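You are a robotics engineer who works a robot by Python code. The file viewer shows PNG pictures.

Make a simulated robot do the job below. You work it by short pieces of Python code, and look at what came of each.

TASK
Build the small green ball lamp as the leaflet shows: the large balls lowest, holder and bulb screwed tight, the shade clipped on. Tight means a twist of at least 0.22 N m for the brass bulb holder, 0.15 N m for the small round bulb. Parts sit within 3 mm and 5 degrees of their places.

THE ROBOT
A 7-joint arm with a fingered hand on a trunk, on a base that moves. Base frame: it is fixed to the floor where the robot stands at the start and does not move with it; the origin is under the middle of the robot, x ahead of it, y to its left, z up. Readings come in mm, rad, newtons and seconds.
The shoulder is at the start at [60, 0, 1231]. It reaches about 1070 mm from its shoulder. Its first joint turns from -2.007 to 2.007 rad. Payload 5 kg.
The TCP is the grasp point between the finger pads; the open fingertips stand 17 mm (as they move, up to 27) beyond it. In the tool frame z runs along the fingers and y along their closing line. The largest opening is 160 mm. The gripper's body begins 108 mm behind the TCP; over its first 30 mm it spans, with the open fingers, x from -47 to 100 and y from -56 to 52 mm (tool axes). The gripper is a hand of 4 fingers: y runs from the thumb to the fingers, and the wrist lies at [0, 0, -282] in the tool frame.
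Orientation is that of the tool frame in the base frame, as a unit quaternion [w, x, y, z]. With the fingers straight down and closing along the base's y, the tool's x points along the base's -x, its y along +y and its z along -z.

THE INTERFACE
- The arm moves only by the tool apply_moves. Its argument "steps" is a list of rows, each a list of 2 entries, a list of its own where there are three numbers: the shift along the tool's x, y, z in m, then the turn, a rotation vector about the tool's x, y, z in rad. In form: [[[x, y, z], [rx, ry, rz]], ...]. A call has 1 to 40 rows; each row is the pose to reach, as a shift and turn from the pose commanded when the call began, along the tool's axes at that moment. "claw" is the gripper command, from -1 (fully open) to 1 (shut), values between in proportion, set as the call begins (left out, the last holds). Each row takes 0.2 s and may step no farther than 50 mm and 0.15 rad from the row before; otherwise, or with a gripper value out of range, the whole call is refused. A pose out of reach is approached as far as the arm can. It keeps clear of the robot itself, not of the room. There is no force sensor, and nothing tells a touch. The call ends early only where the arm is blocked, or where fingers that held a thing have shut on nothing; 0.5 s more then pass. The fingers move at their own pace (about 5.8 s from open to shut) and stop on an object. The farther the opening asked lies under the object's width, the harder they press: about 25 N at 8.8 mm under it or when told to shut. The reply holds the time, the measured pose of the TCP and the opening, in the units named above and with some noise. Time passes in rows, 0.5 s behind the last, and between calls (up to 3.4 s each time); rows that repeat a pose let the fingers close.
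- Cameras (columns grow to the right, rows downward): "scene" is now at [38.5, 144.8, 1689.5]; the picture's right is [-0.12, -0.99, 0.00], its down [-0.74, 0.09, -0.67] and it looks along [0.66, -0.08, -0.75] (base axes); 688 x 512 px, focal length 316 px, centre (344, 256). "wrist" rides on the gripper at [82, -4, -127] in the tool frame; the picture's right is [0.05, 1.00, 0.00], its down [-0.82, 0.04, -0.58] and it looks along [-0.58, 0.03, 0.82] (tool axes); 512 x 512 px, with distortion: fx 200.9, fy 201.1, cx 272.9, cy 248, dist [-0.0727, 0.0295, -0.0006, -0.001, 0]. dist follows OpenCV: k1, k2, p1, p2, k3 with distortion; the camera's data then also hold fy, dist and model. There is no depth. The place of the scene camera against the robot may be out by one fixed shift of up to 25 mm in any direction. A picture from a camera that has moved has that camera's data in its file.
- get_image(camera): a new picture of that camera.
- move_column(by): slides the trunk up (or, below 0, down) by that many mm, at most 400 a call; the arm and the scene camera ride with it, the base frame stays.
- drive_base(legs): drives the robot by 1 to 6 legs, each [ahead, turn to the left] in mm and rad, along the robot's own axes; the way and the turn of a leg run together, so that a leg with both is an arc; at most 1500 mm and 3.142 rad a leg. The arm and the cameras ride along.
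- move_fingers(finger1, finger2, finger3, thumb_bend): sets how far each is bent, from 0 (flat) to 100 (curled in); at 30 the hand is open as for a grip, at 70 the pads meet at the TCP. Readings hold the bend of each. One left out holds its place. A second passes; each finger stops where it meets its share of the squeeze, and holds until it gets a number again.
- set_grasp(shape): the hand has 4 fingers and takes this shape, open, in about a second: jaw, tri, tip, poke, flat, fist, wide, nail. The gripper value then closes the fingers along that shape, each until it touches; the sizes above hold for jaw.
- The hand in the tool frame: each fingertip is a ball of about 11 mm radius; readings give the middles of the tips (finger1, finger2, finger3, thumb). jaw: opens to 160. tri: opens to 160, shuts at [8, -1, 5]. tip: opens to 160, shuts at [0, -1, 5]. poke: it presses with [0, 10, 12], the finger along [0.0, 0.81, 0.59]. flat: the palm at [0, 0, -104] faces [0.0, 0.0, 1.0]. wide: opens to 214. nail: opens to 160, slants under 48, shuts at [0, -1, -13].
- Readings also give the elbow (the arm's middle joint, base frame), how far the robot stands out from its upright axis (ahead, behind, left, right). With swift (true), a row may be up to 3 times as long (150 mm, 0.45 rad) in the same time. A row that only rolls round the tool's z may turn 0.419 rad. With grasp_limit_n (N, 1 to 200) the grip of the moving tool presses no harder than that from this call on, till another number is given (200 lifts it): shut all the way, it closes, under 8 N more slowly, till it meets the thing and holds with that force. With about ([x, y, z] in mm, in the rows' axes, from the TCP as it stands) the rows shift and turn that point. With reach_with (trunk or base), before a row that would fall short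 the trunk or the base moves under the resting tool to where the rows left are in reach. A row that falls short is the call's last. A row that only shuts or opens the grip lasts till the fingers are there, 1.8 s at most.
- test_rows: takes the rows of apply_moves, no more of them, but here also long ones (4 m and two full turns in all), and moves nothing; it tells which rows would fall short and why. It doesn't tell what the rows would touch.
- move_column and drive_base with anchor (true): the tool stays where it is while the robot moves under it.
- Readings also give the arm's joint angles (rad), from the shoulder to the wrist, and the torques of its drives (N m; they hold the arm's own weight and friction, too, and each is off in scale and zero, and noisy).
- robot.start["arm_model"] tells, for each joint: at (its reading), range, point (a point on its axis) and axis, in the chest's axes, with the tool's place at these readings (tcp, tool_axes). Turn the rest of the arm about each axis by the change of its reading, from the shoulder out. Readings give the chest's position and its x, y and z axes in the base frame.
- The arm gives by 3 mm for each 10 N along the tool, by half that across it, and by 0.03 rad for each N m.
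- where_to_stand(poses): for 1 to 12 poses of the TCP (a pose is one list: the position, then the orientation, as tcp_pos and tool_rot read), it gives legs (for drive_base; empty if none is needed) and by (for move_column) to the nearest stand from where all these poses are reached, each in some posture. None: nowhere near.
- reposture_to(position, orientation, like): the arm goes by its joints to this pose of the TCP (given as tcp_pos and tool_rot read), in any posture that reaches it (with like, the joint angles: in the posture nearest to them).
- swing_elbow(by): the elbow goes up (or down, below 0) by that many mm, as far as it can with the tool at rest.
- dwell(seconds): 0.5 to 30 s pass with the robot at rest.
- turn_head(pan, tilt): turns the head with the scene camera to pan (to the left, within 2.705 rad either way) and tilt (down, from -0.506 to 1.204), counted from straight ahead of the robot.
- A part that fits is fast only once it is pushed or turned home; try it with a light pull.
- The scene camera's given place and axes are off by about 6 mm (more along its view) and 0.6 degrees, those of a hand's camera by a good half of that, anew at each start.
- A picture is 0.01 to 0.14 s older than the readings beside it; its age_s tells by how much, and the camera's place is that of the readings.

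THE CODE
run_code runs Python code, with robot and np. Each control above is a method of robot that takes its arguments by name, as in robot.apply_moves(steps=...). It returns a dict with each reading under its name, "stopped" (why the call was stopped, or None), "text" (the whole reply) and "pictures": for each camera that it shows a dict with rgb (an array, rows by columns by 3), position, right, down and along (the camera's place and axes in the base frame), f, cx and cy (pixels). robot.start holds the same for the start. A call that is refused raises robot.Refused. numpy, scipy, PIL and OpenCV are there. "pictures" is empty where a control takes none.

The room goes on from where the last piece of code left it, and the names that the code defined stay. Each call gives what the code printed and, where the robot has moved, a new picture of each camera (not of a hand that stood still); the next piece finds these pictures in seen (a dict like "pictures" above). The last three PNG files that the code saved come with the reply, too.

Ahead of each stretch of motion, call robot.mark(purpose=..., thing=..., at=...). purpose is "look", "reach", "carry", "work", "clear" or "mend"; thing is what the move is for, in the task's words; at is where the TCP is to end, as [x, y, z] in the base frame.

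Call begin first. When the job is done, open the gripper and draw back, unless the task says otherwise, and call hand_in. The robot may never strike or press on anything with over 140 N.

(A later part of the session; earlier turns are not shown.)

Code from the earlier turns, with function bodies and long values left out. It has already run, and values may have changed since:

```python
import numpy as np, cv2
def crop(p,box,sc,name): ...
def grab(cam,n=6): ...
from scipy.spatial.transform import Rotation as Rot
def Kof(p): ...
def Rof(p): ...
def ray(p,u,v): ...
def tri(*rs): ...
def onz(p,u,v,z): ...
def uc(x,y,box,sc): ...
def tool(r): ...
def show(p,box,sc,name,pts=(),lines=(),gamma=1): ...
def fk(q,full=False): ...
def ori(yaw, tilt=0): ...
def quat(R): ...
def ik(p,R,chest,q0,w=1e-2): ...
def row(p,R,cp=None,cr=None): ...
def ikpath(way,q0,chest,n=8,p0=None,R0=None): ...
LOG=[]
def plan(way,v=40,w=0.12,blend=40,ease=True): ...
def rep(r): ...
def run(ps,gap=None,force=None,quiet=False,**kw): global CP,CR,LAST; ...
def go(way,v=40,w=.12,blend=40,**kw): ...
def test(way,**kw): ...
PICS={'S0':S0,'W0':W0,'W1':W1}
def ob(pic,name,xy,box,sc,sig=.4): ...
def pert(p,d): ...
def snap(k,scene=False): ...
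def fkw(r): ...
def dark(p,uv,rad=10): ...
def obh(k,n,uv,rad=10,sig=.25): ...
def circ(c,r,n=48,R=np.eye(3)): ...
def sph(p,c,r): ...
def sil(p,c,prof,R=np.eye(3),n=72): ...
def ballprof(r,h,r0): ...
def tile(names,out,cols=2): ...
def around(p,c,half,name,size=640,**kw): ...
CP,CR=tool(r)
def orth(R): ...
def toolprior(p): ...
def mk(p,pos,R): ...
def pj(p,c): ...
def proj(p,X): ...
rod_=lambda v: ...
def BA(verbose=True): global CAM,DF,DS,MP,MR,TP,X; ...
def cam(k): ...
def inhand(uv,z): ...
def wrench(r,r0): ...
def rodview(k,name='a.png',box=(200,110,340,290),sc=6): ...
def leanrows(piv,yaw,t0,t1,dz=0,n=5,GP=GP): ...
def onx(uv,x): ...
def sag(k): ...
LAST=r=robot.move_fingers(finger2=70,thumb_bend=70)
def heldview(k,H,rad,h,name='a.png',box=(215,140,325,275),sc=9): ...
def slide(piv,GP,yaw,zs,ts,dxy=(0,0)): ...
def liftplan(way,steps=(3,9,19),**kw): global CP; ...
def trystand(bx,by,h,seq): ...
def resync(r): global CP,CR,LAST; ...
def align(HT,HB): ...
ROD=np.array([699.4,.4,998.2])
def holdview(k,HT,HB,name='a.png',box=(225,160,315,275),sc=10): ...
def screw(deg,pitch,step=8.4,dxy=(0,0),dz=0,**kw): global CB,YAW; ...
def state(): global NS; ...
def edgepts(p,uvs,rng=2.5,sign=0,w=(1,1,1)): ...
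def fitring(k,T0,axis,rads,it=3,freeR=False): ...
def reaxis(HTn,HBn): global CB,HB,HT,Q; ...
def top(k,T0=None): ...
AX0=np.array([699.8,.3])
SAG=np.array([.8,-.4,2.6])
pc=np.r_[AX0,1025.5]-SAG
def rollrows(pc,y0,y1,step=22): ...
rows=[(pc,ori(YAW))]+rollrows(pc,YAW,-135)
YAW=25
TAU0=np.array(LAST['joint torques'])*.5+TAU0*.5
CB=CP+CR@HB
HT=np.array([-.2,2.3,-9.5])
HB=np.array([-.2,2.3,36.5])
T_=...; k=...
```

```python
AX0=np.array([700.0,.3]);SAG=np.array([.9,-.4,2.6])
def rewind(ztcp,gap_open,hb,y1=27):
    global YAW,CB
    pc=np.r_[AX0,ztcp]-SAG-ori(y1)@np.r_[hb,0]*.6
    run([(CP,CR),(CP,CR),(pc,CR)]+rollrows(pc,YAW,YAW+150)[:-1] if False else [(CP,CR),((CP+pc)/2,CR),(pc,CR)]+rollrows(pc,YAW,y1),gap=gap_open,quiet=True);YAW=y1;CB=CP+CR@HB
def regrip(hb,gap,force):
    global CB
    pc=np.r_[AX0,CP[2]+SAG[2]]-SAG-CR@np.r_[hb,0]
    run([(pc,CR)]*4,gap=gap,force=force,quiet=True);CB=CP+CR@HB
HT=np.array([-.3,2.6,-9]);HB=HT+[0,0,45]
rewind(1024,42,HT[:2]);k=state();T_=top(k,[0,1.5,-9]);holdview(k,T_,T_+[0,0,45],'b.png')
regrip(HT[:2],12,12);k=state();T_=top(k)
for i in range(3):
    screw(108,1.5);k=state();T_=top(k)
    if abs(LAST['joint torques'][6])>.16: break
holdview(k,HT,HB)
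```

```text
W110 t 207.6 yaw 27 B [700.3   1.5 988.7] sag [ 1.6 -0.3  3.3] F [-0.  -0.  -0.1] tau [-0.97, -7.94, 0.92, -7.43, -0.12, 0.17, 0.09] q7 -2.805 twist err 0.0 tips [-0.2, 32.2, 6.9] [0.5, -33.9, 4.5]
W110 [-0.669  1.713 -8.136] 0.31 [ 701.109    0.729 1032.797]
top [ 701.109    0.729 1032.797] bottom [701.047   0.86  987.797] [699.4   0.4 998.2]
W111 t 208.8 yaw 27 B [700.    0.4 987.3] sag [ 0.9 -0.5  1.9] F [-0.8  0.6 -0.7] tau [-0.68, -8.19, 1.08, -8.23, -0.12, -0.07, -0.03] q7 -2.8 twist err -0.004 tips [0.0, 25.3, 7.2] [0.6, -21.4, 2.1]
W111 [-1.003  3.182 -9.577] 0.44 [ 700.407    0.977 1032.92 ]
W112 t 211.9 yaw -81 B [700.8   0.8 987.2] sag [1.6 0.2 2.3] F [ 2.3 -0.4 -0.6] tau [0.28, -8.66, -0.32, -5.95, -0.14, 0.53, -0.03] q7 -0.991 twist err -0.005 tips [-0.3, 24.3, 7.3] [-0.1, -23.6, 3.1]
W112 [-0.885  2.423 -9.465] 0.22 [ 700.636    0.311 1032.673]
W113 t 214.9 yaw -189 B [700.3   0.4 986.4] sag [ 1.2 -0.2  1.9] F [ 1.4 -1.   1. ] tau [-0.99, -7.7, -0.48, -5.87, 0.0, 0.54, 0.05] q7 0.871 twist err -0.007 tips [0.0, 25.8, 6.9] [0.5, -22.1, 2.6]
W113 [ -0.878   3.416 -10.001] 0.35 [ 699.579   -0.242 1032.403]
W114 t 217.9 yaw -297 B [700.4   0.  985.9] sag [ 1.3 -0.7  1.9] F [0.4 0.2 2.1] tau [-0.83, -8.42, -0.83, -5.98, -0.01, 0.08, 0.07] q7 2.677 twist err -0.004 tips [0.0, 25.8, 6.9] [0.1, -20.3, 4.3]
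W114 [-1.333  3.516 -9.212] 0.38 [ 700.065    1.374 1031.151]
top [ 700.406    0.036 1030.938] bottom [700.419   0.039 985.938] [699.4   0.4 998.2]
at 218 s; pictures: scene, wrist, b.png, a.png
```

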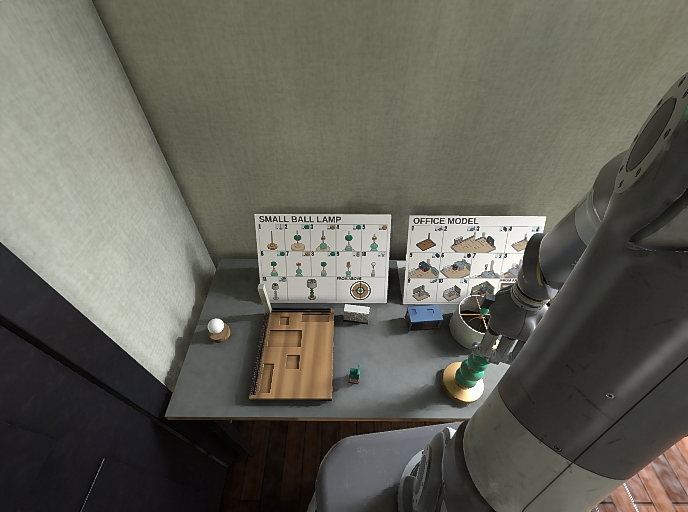

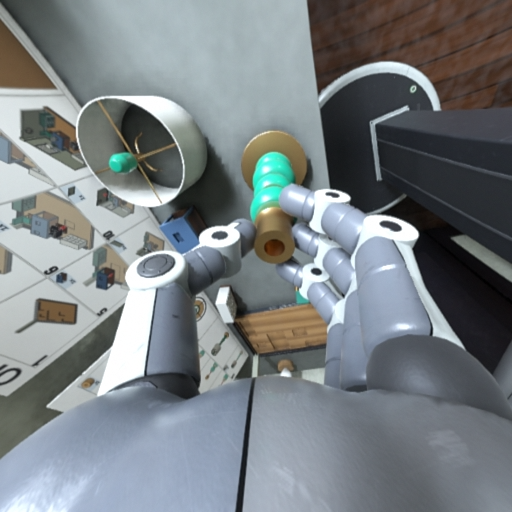

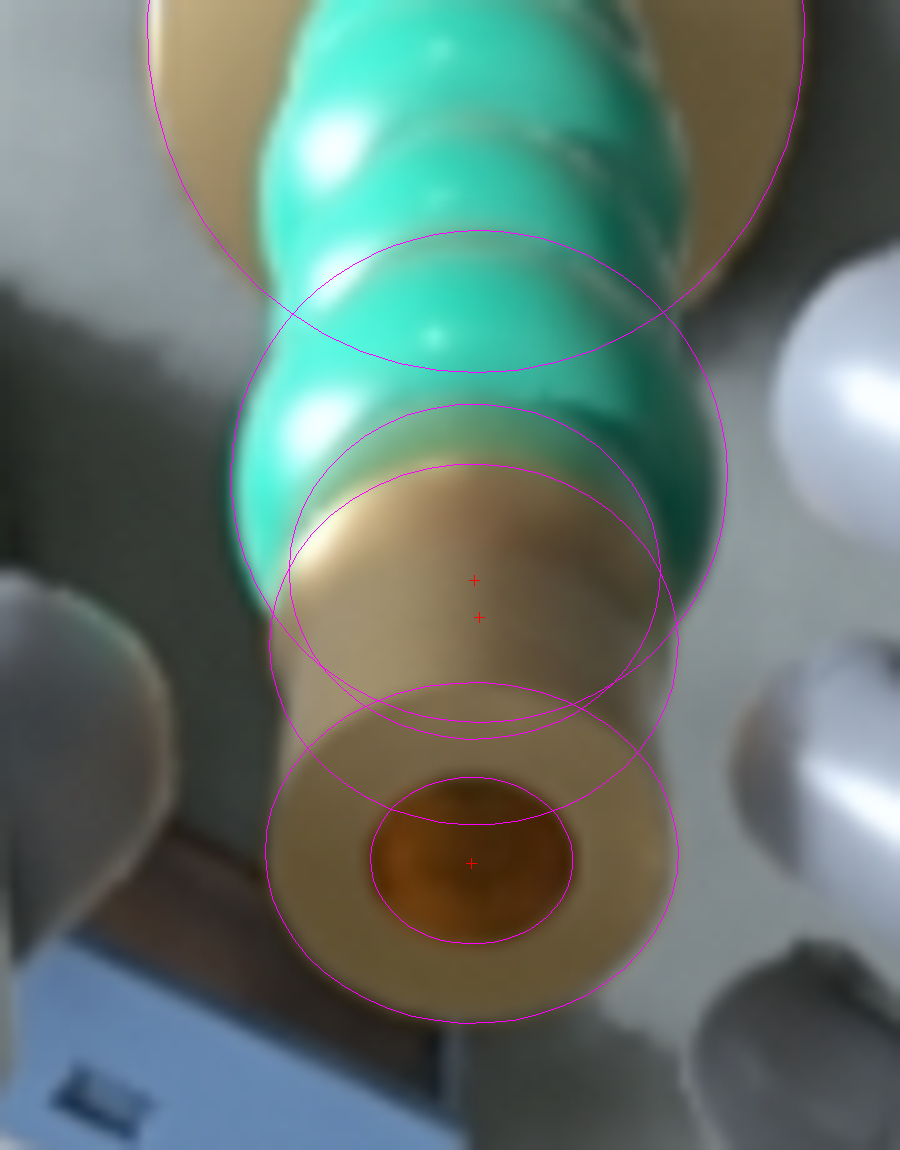

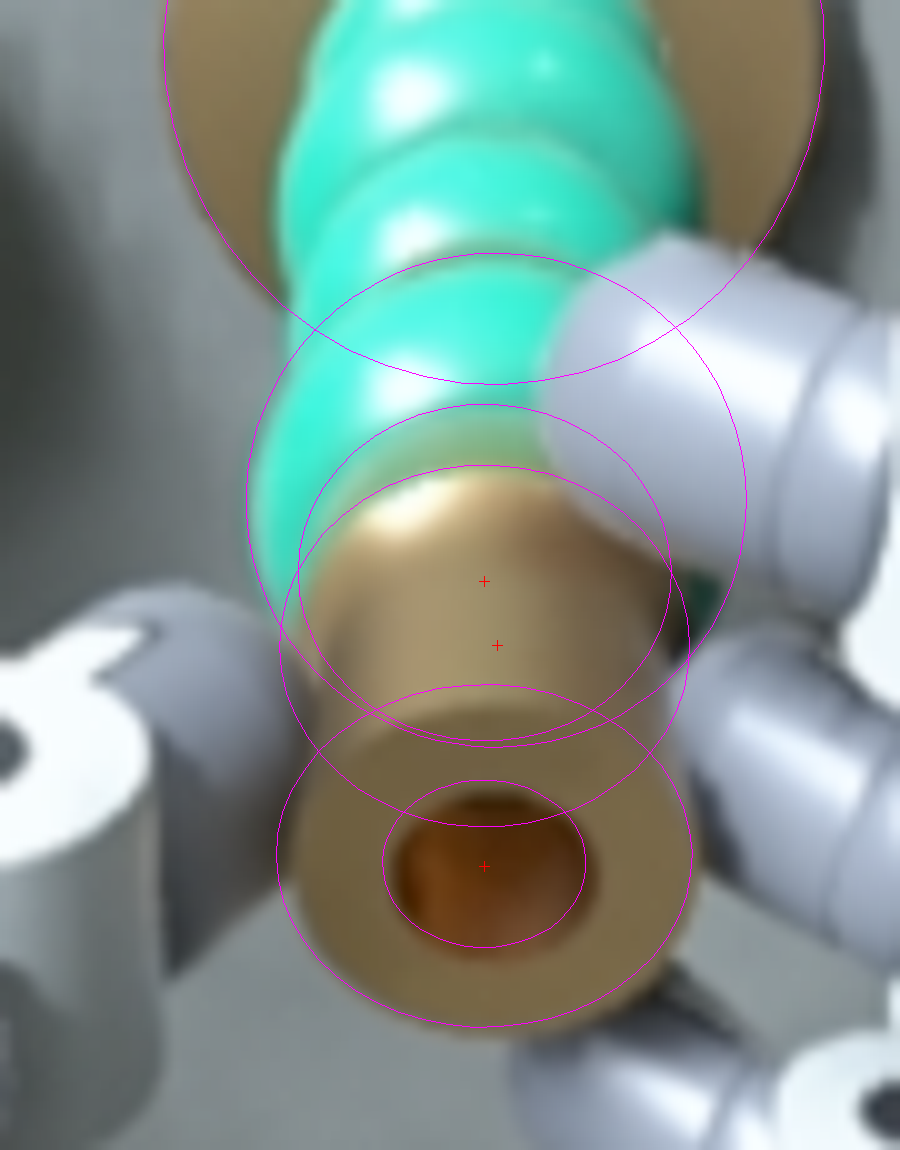

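```python
t7=np.array([l[2]['joint torques'][6] for l in LOG]);print(t7.mean(),t7.std())
HT=np.array([-.5,3.0,-9]);HB=HT+[0,0,45]
rewind(1022.6,42,[-.2,3]);k=state();T_=top(k,[0,1.5,-9]);holdview(k,T_,T_+[0,0,45],'b.png')
regrip([-.2,3],12,14)
for i in range(6):
    screw(54,1.5);k=state();T_=top(k)
    if abs(LAST['joint torques'][6]-.04)>.11: break
holdview(k,HT,HB)
```

```text
0.02267326732673267 0.04692296381185797
W115 t 222.9 yaw 27 B [699.2   1.8 986.6] sag [ 0.3 -0.3  2.6] F [0.2 0.2 0.2] tau [-1.13, -7.83, 0.74, -7.41, -0.18, 0.18, 0.04] q7 -2.8 twist err -0.0 tips [0.0, 31.7, 6.3] [0.1, -33.9, 3.5]
W115 [-1.342  2.072 -8.167] 0.31 [ 700.32     1.2   1030.783]
top [ 700.32     1.2   1030.783] bottom [700.422   1.329 985.783] [699.4   0.4 998.2]
W116 t 226.1 yaw -27 B [701.   -0.  986.3] sag [ 1.7 -0.8  2.5] F [-2.4  1.2  0.8] tau [-0.31, -8.52, 1.3, -8.49, 0.01, -0.49, 0.03] q7 -1.888 twist err -0.003 tips [0.2, 24.3, 7.1] [0.1, -22.3, 2.6]
W116 [-0.477  2.675 -9.429] 0.23 [ 700.921   -0.245 1031.744]
W117 t 227.9 yaw -81 B [700.7  -0.2 985.5] sag [ 1.4 -1.1  2. ] F [0.3 0.7 0. ] tau [-0.71, -8.64, -0.43, -7.23, -0.12, 0.03, 0.02] q7 -0.99 twist err -0.001 tips [0.2, 24.3, 7.1] [-0.3, -22.0, 3.1]
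W117 [ -0.523   3.165 -10.157] 0.23 [ 700.937   -0.225 1031.673]
W118 t 229.9 yaw -135 B [699.8  -0.  986.5] sag [ 0.2 -0.8  3.2] F [ 1.6 -0.7  0.3] tau [-0.05, -8.39, -0.03, -5.82, -0.04, 0.47, 0.0] q7 -0.073 twist err -0.001 tips [0.2, 24.3, 7.1] [-0.3, -22.0, 3.1]
W118 [-1.002  3.54  -9.223] 0.14 [ 699.584   -0.656 1031.752]
W119 t 231.8 yaw -189 B [700.2  -0.8 985.8] sag [ 1.  -1.6  2.7] F [ 1.  -0.3 -0.3] tau [-0.38, -8.19, 0.16, -6.75, -0.08, 0.36, 0.01] q7 0.873 twist err 0.001 tips [0.2, 24.3, 7.1] [-0.3, -22.0, 3.1]
W119 [-0.963  3.479 -9.137] 0.28 [ 699.829   -1.129 1030.94 ]
W120 t 233.7 yaw -243 B [699.5  -0.8 986. ] sag [ 0.2 -1.6  3.1] F [0.1 1.4 0.2] tau [-0.62, -9.09, -0.74, -7.22, -0.17, -0.18, 0.0] q7 1.777 twist err -0.001 tips [0.2, 24.3, 7.1] [-0.3, -22.0, 3.1]
W120 [-0.906  2.945 -9.433] 0.35 [ 699.431   -0.359 1031.437]
W121 t 235.6 yaw -297 B [700.6   0.4 986.1] sag [ 1.2 -0.5  3.5] F [ 0.4  0.5 -2.2] tau [-0.71, -8.78, -0.45, -7.85, -0.11, 0.13, -0.01] q7 2.669 twist err -0.002 tips [0.2, 24.3, 7.1] [-0.3, -22.0, 3.1]
W121 [-1.094  2.88  -8.868] 0.33 [ 700.902    0.772 1031.017]
top [ 700.524    0.297 1031.148] bottom [700.592   0.393 986.148] [699.4   0.4 998.2]
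at 236 s; pictures: scene, wrist, b.png, a.png
```

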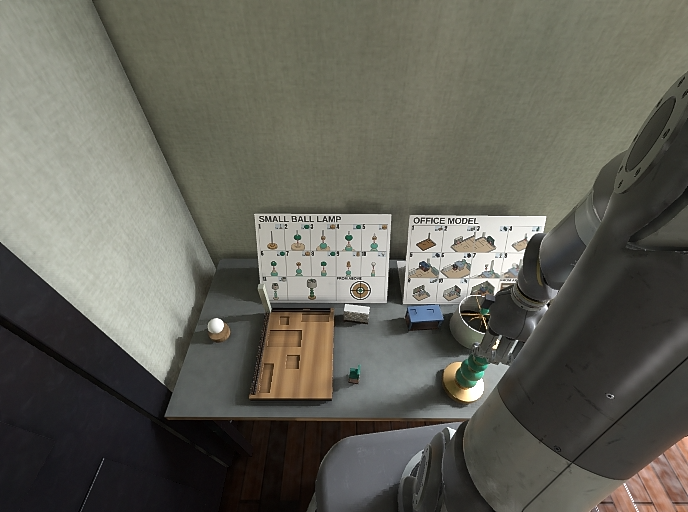

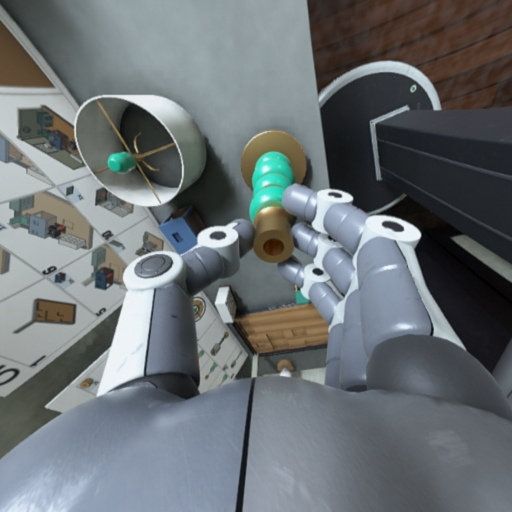

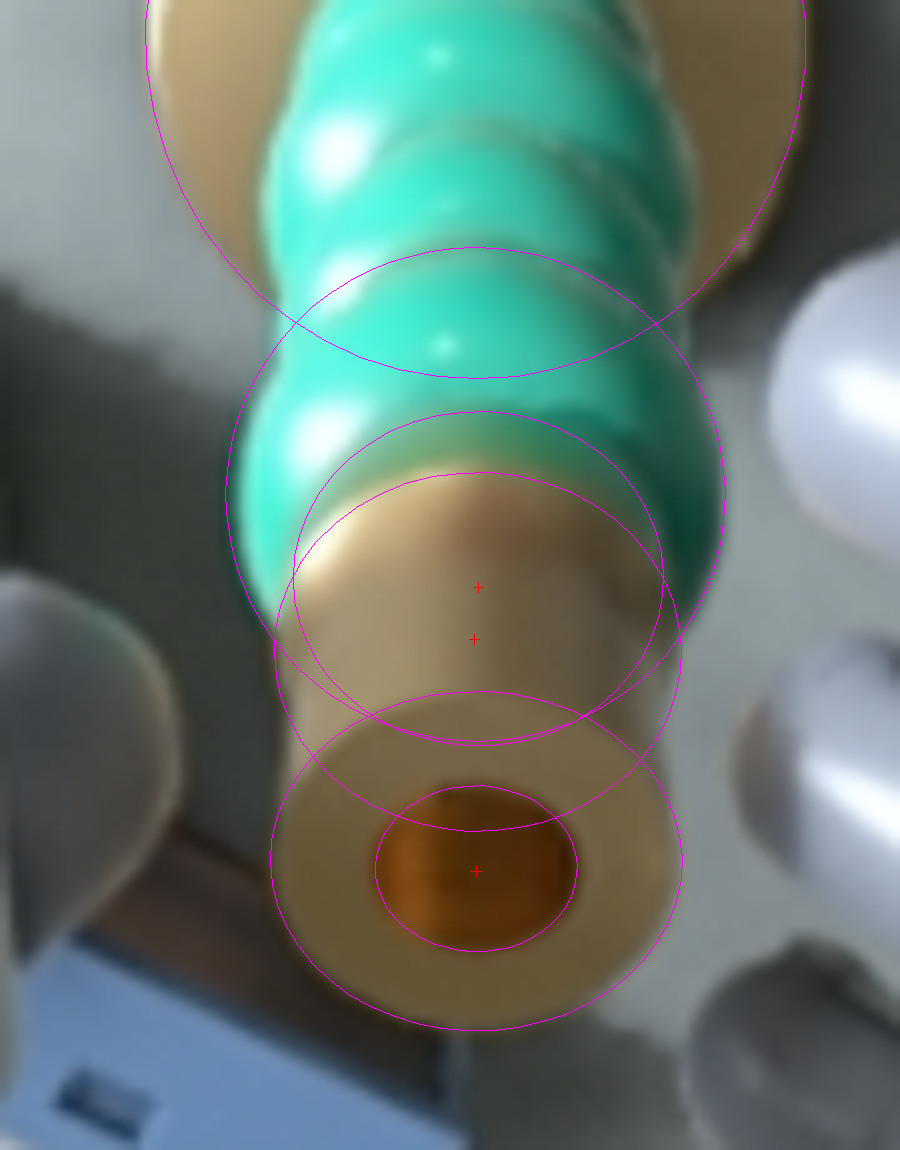

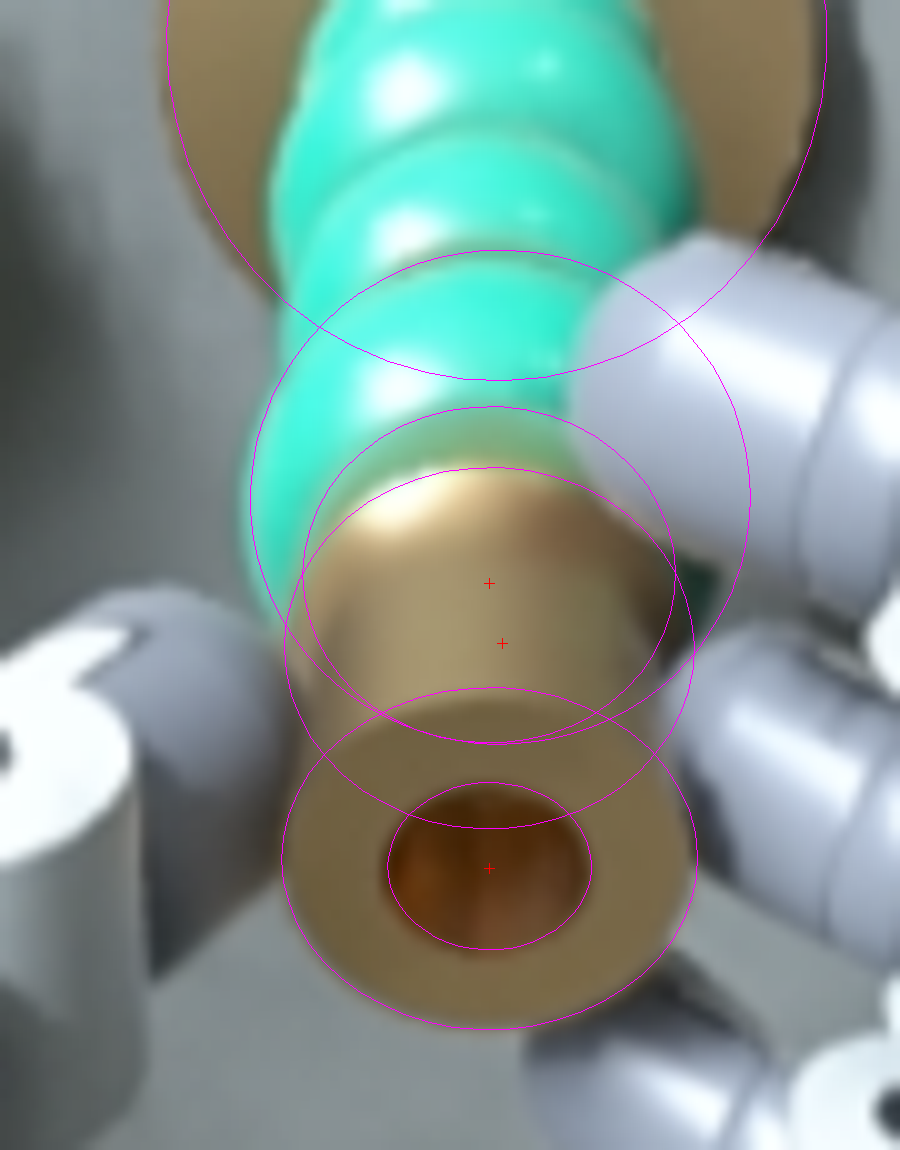

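```python
rewind(1021.6,42,[-.2,3]);k=state();T_=top(k,[0,1.5,-9]);holdview(k,T_,T_+[0,0,45],'b.png')
PICS['S122']=grab('scene',4);around(cam('S122'),ROD,30,'c.png',size=800)
regrip([-.2,3],12,14)
for i in range(6):
    screw(54,1.3);k=state();T_=top(k)
    if abs(LAST['joint torques'][6]-.025)>.11: break
holdview(k,HT,HB)
```

```text
W122 t 240.7 yaw 27 B [700.2   0.1 985.5] sag [ 1.3 -1.7  2.5] F [0.5 0.5 1.8] tau [0.1, -8.06, 0.74, -6.57, -0.15, 0.12, 0.0] q7 -2.78 twist err 0.002 tips [0.6, 31.6, 5.3] [0.4, -34.0, 3.6]
W122 [-0.483  2.74  -9.363] 0.36 [ 700.273   -0.011 1030.821]
top [ 700.273   -0.011 1030.821] bottom [700.29   -0.138 985.822] [699.4   0.4 998.2]
W123 t 243.9 yaw -27 B [699.7  -0.5 986.1] sag [ 0.2 -1.3  3.2] F [ 2.6 -1.1 -0.4] tau [0.27, -8.02, 0.49, -5.75, -0.11, 0.76, 0.02] q7 -1.899 twist err -0.003 tips [-0.1, 26.3, 6.4] [-0.1, -22.2, 3.5]
W123 [-1.347  3.647 -8.555] 0.18 [ 700.647   -0.257 1030.609]
W124 t 246.0 yaw -81 B [699.7  -0.  985.5] sag [ 0.3 -0.9  2.9] F [-2.3 -0.2  3.7] tau [-1.79, -8.02, 1.27, -6.78, 0.15, -0.27, 0.04] q7 -0.974 twist err -0.007 tips [-0.1, 25.1, 6.9] [-0.2, -21.3, 2.8]
W124 [-0.693  3.84  -9.598] 0.25 [ 700.507   -0.113 1031.104]
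W125 t 247.8 yaw -135 B [700.4   0.1 985.7] sag [ 0.9 -0.7  3.3] F [-2.1  0.4  0.2] tau [-1.07, -9.08, 1.0, -7.95, 0.11, -0.33, 0.03] q7 -0.058 twist err -0.004 tips [-0.1, 25.1, 6.9] [-0.2, -21.3, 2.8]
W125 [-1.398  3.991 -8.315] 0.21 [ 700.295   -1.204 1029.994]
W126 t 249.7 yaw -189 B [699.9   0.8 985.5] sag [0.5 0.1 3.3] F [ 0.3  0.9 -0.5] tau [-0.76, -9.09, -0.28, -7.19, -0.16, -0.03, 0.04] q7 0.867 twist err -0.004 tips [0.1, 25.7, 6.8] [-0.2, -21.3, 2.8]
W126 [-1.159  4.227 -8.327] 0.35 [ 699.04    -0.169 1029.825]
W127 t 251.5 yaw -243 B [701.5   0.8 984.4] sag [ 2.2 -0.   2.4] F [ 1.9 -0.5 -0. ] tau [-0.35, -8.68, -0.75, -5.73, -0.08, 0.44, 0.19] q7 1.775 twist err -0.0 tips [0.0, 26.7, 7.8] [-0.2, -20.3, 3.4]
W127 [-1.186  4.668 -9.371] 0.46 [ 699.742    0.684 1029.805]
top [ 701.54     0.829 1029.43 ] bottom [701.453   0.757 984.43 ] [699.4   0.4 998.2]
at 252 s; pictures: scene, wrist, b.png, c.png, a.png
```

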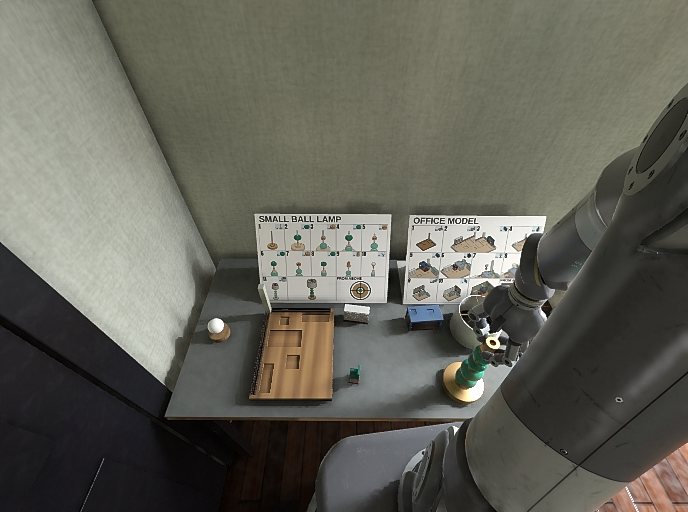

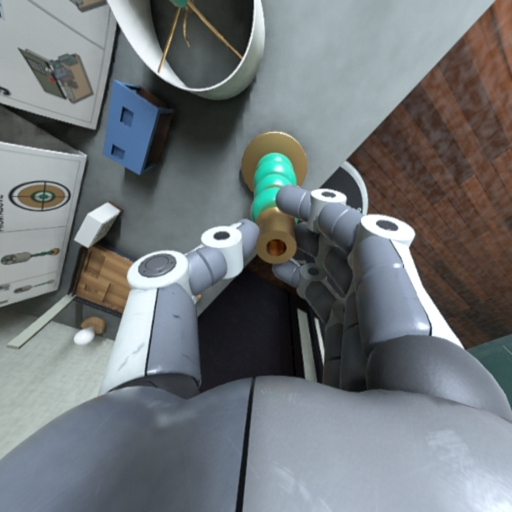

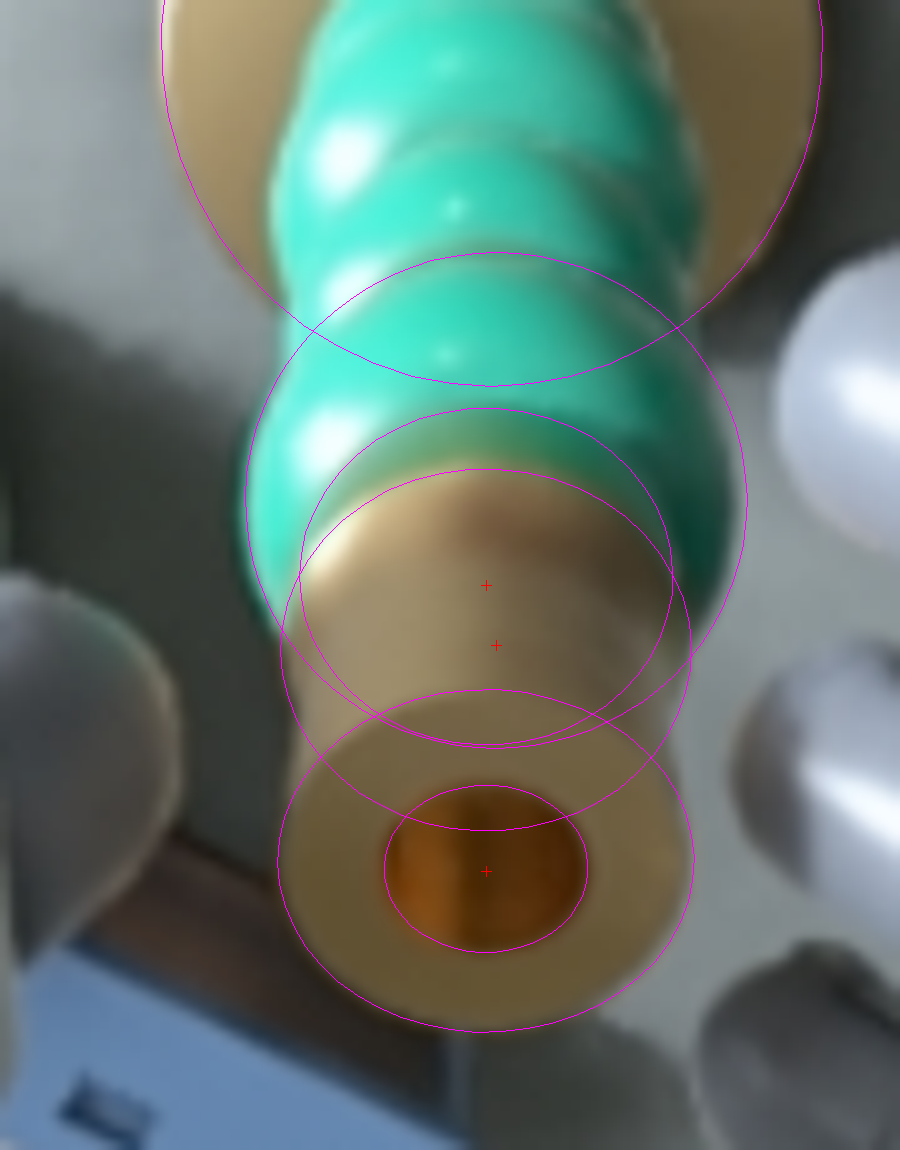

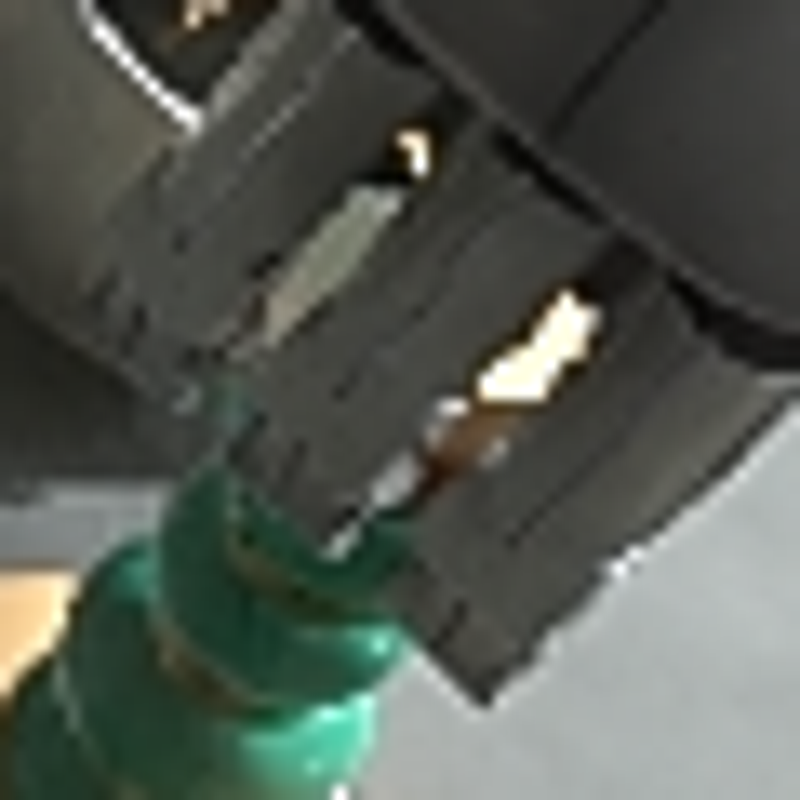

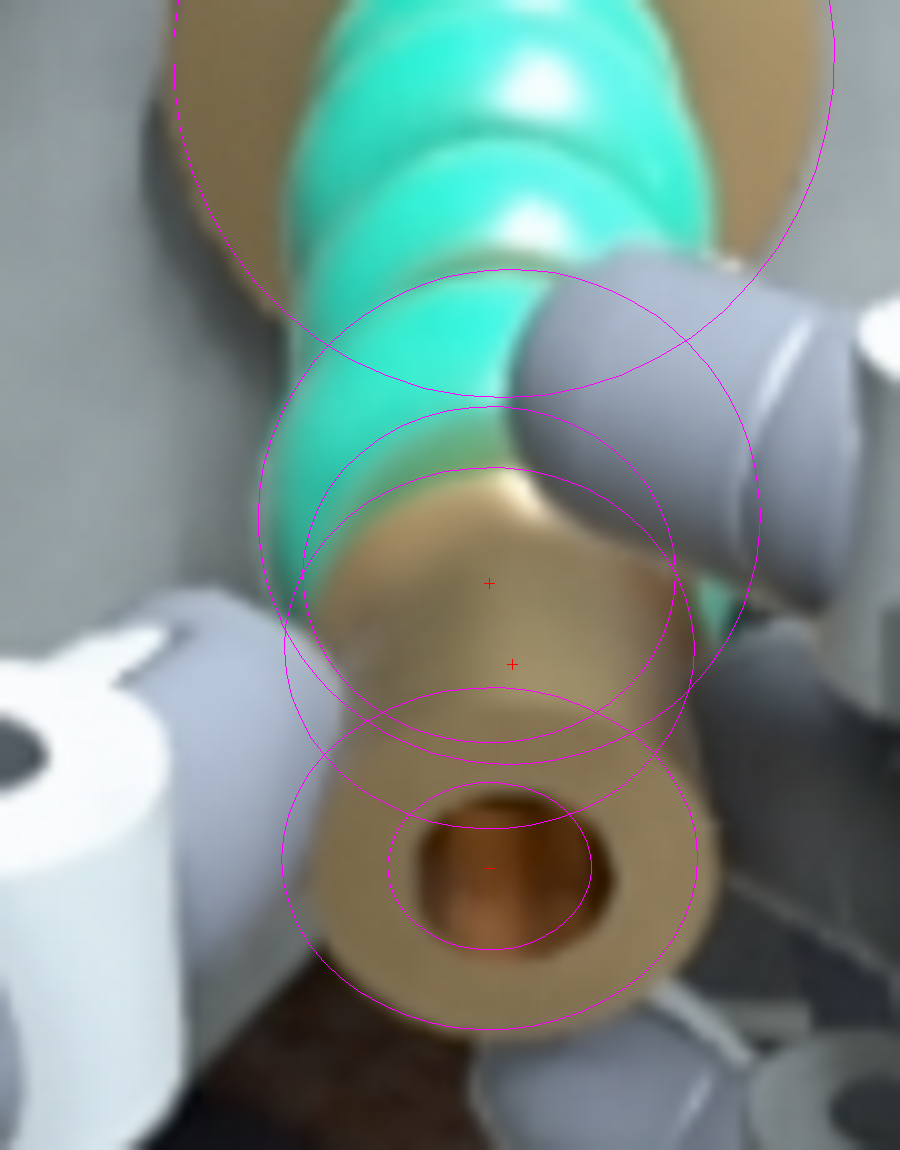

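```python
import inspect
for cp,cr,r in LOG[-22:]:
    tp,tR=tool(r)
    print(r['t'],r['joint angles'][6],r['joint torques'],r['finger_gap'],np.round(Rot.from_matrix(tR@cr.T).as_rotvec(),3), r['fingertips'][1],r['fingertips'][3])
```

```text
199.4 0.883 [0.05, -8.78, -1.99, -8.2, -0.38, -0.48, 0.07] 10.8 [-0.006  0.001 -0.006] [-0.8, 24.8, 6.2] [0.9, -22.4, 3.5]
202.4 2.648 [-0.82, -9.12, -1.2, -6.93, -0.06, 0.14, 0.08] 10.7 [ 0.001  0.006 -0.001] [-0.8, 24.8, 6.2] [-0.4, -21.0, 4.0]
207.6 -2.805 [-0.97, -7.94, 0.92, -7.43, -0.12, 0.17, 0.09] 42.7 [0.003 0.003 0.001] [-0.2, 32.2, 6.9] [0.5, -33.9, 4.5]
208.8 -2.8 [-0.68, -8.19, 1.08, -8.23, -0.12, -0.07, -0.03] 26.0 [ 0.006  0.001 -0.005] [0.0, 25.3, 7.2] [0.6, -21.4, 2.1]
211.9 -0.991 [0.28, -8.66, -0.32, -5.95, -0.14, 0.53, -0.03] 22.8 [-0.001 -0.004 -0.004] [-0.3, 24.3, 7.3] [-0.1, -23.6, 3.1]
214.9 0.871 [-0.99, -7.7, -0.48, -5.87, 0.0, 0.54, 0.05] 20.5 [-0.002 -0.002 -0.007] [0.0, 25.8, 6.9] [0.5, -22.1, 2.6]
217.9 2.677 [-0.83, -8.42, -0.83, -5.98, -0.01, 0.08, 0.07] 19.5 [-0.003  0.001 -0.004] [0.0, 25.8, 6.9] [0.1, -20.3, 4.3]
222.9 -2.8 [-1.13, -7.83, 0.74, -7.41, -0.18, 0.18, 0.04] 42.2 [ 0.003 -0.003 -0.001] [0.0, 31.7, 6.3] [0.1, -33.9, 3.5]
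224.2 -2.793 [-0.98, -8.15, 1.78, -7.92, -0.07, 0.1, 0.01] 24.5 [ 0.006 -0.001 -0.001] [0.0, 26.5, 6.9] [-0.6, -20.6, 1.2]
226.1 -1.888 [-0.31, -8.52, 1.3, -8.49, 0.01, -0.49, 0.03] 22.7 [-0.002  0.    -0.001] [0.2, 24.3, 7.1] [0.1, -22.3, 2.6]
227.9 -0.99 [-0.71, -8.64, -0.43, -7.23, -0.12, 0.03, 0.02] 23.7 [ 0.     0.    -0.001] [0.2, 24.3, 7.1] [-0.3, -22.0, 3.1]
229.9 -0.073 [-0.05, -8.39, -0.03, -5.82, -0.04, 0.47, 0.0] 22.5 [-0.002 -0.005  0.   ] [0.2, 24.3, 7.1] [-0.3, -22.0, 3.1]
231.8 0.873 [-0.38, -8.19, 0.16, -6.75, -0.08, 0.36, 0.01] 22.2 [-0.002  0.002  0.001] [0.2, 24.3, 7.1] [-0.3, -22.0, 3.1]
233.7 1.777 [-0.62, -9.09, -0.74, -7.22, -0.17, -0.18, 0.0] 21.3 [-0.002  0.001 -0.002] [0.2, 24.3, 7.1] [-0.3, -22.0, 3.1]
235.6 2.669 [-0.71, -8.78, -0.45, -7.85, -0.11, 0.13, -0.01] 21.8 [ 0.001 -0.002 -0.001] [0.2, 24.3, 7.1] [-0.3, -22.0, 3.1]
240.7 -2.78 [0.1, -8.06, 0.74, -6.57, -0.15, 0.12, 0.0] 43.1 [-0.002 -0.     0.003] [0.6, 31.6, 5.3] [0.4, -34.0, 3.6]
242.0 -2.78 [-0.23, -8.22, 1.23, -7.24, -0.09, 0.25, -0.03] 26.5 [-0.002 -0.    -0.001] [0.0, 25.1, 6.0] [0.1, -20.6, 2.8]
243.9 -1.899 [0.27, -8.02, 0.49, -5.75, -0.11, 0.76, 0.02] 21.7 [-0.    -0.002 -0.003] [-0.1, 26.3, 6.4] [-0.1, -22.2, 3.5]
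246.0 -0.974 [-1.79, -8.02, 1.27, -6.78, 0.15, -0.27, 0.04] 20.1 [ 0.    -0.003 -0.007] [-0.1, 25.1, 6.9] [-0.2, -21.3, 2.8]
247.8 -0.058 [-1.07, -9.08, 1.0, -7.95, 0.11, -0.33, 0.03] 20.1 [-0.003 -0.003 -0.004] [-0.1, 25.1, 6.9] [-0.2, -21.3, 2.8]
249.7 0.867 [-0.76, -9.09, -0.28, -7.19, -0.16, -0.03, 0.04] 18.7 [-0.004  0.    -0.003] [0.1, 25.7, 6.8] [-0.2, -21.3, 2.8]
251.5 1.775 [-0.35, -8.68, -0.75, -5.73, -0.08, 0.44, 0.19] 17.7 [-0.002  0.001  0.001] [0.0, 26.7, 7.8] [-0.2, -20.3, 3.4]
at 252 s; pictures: none, as the robot has not moved
```

```python
print(robot.get_image(camera='wrist').keys())
robot.mark(purpose='work',thing='brass bulb holder',at=[701,0,1021])
r=screw(8,1.5,step=2.0,force=22,gap=0)
print(r['t'],r['joint angles'][6],r['joint torques'],r['fingertips'])
k=state();holdview(k,HT,HB)
```

```text
dict_keys(['stopped', 'text', 'taken', 'pictures'])
252.7 1.932 [-0.07, -8.59, -2.1, -5.19, -0.23, 0.74, 0.27] [[30.3, 7.1, 3.5], [0.0, 26.7, 7.8], [-30.4, 8.4, 3.2], [0.1, -19.3, 3.7]]
W128 t 252.7 yaw -251 B [702.    0.6 984.5] sag [ 2.8 -0.   2.5] F [ 3.9 -0.3 -0.9] tau [-0.07, -8.59, -2.1, -5.19, -0.23, 0.74, 0.27] q7 1.932 twist err 0.007 tips [0.0, 26.7, 7.8] [0.1, -19.3, 3.7]
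top [ 702.195    0.817 1029.498] bottom [701.955   0.634 984.499] [699.4   0.4 998.2]
at 253 s; pictures: scene, wrist, a.png
```

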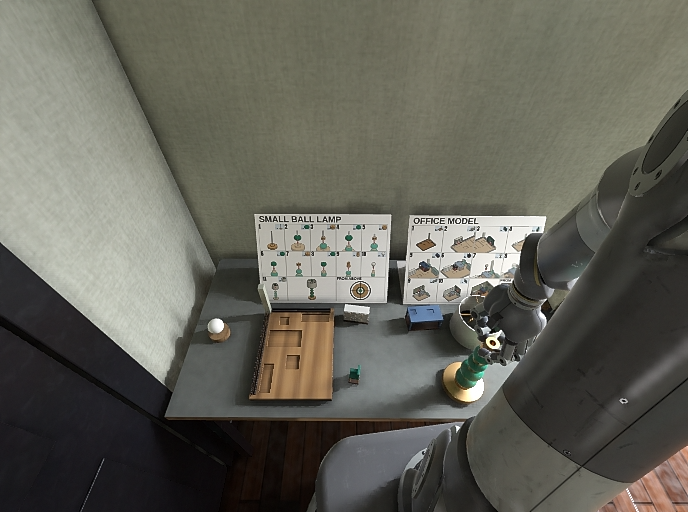

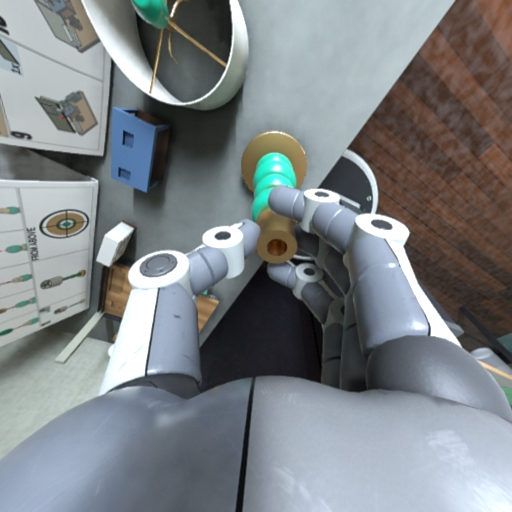

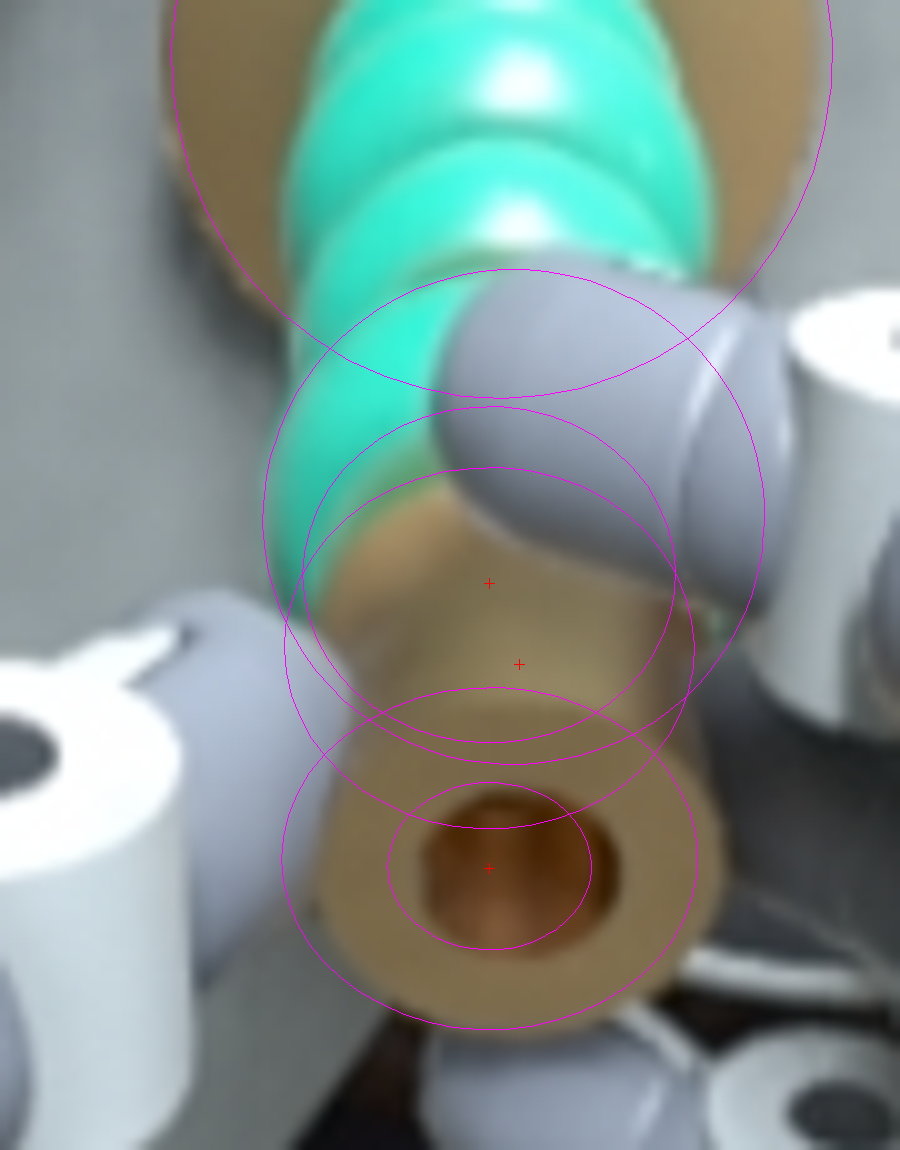

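```python
top(k,np.array([-1.2,5,-9.4]))
r=screw(12,1.5,step=2.0,dz=-1.6)
print(r['t'],r['joint angles'][6],r['joint torques'],r['fingertips'])
k=state();T=top(k,np.array([-1.2,5,-9.4]));holdview(k,T,T+[0,0,45])
```

```text
W128 [-1.323  5.194 -8.81 ] 0.34 [ 699.851    0.863 1029.32 ]
254.1 2.117 [0.5, -7.99, -1.95, -5.03, -0.16, 0.65, 0.33] [[30.3, 7.1, 3.5], [0.0, 26.7, 7.8], [-30.4, 8.4, 3.2], [0.1, -19.3, 3.7]]
W129 t 254.1 yaw -263 B [701.9   1.2 984.7] sag [2.5 0.5 4.3] F [ 3.4 -0.2  0.8] tau [0.5, -7.99, -1.95, -5.03, -0.16, 0.65, 0.33] q7 2.117 twist err 0.01 tips [0.0, 26.7, 7.8] [0.1, -19.3, 3.7]
W129 [-0.926  5.202 -8.769] 0.48 [ 699.638    1.427 1029.458]
top [ 699.638    1.427 1029.458] bottom [699.648   1.333 984.458] [699.4   0.4 998.2]
at 254 s; pictures: scene, wrist, a.png
```

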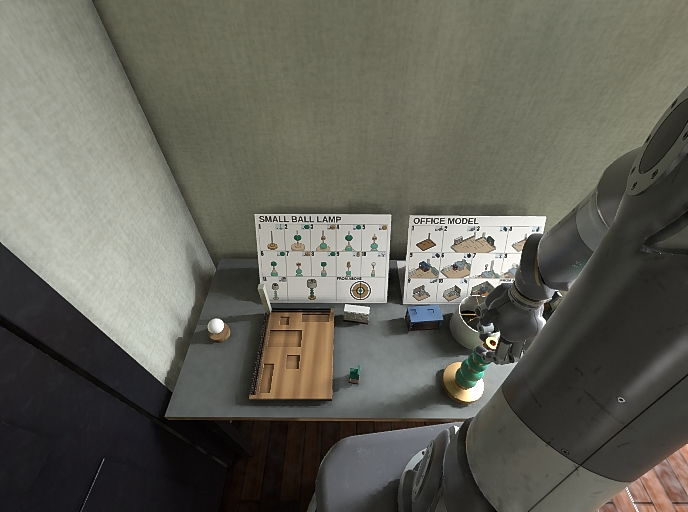

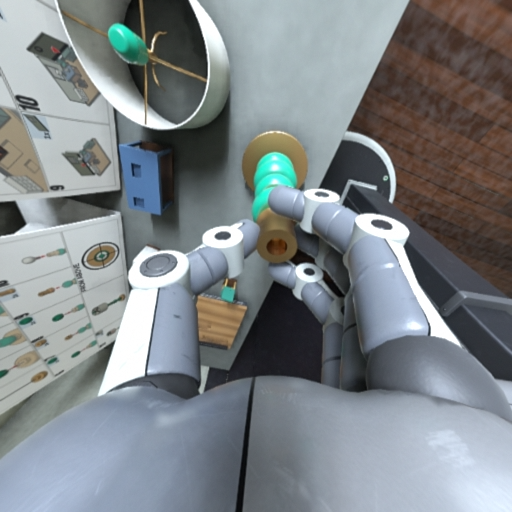

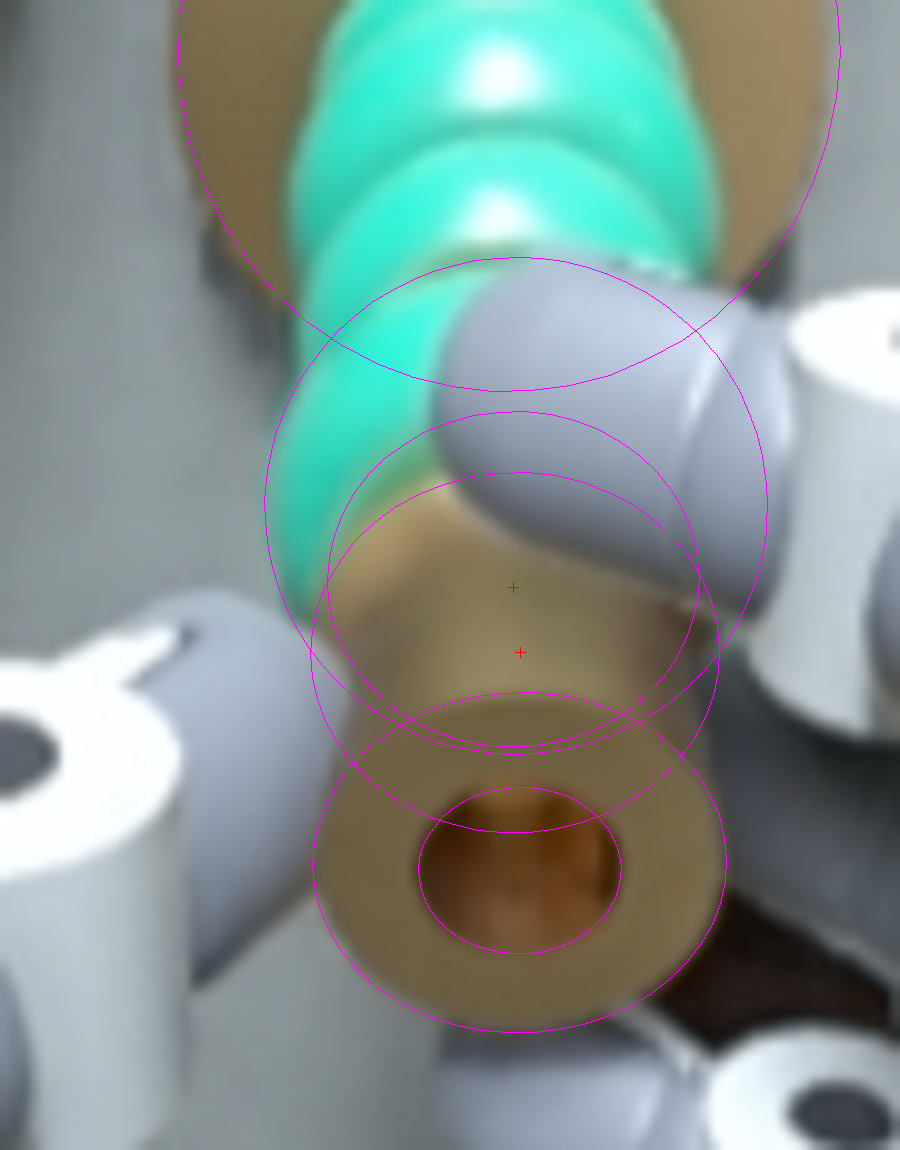

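```python
r=screw(7,1.5,step=2.4)
print(r['t'],r['joint angles'][6],r['joint torques'],r['fingertips'])
k=state();T=top(k,np.array([-1.2,5,-9.4]))
PICS['S80']=grab('scene',6)
c=cam('S80');around(c,np.array([958.9,687,829.]),32,'a.png',size=900,lines=[sph(c,np.array([958.9,687,829.]),22.5)])
show(c,(250,210,400,310),8,'b.png')
```

```text
254.9 2.239 [0.61, -7.52, -3.33, -4.79, -0.3, 0.45, 0.31] [[30.3, 7.1, 3.5], [0.0, 26.7, 7.8], [-30.4, 8.4, 3.2], [0.1, -19.3, 3.7]]
W130 t 254.9 yaw -270 B [701.1   0.3 984.6] sag [ 1.9 -0.5  4.3] F [3.9 1.1 2.7] tau [0.61, -7.52, -3.33, -4.79, -0.3, 0.45, 0.31] q7 2.239 twist err 0.007 tips [0.0, 26.7, 7.8] [0.1, -19.3, 3.7]
W130 [-0.619  5.143 -9.118] 0.47 [ 699.208    0.432 1029.737]
at 255 s; pictures: scene, wrist, a.png, b.png
```

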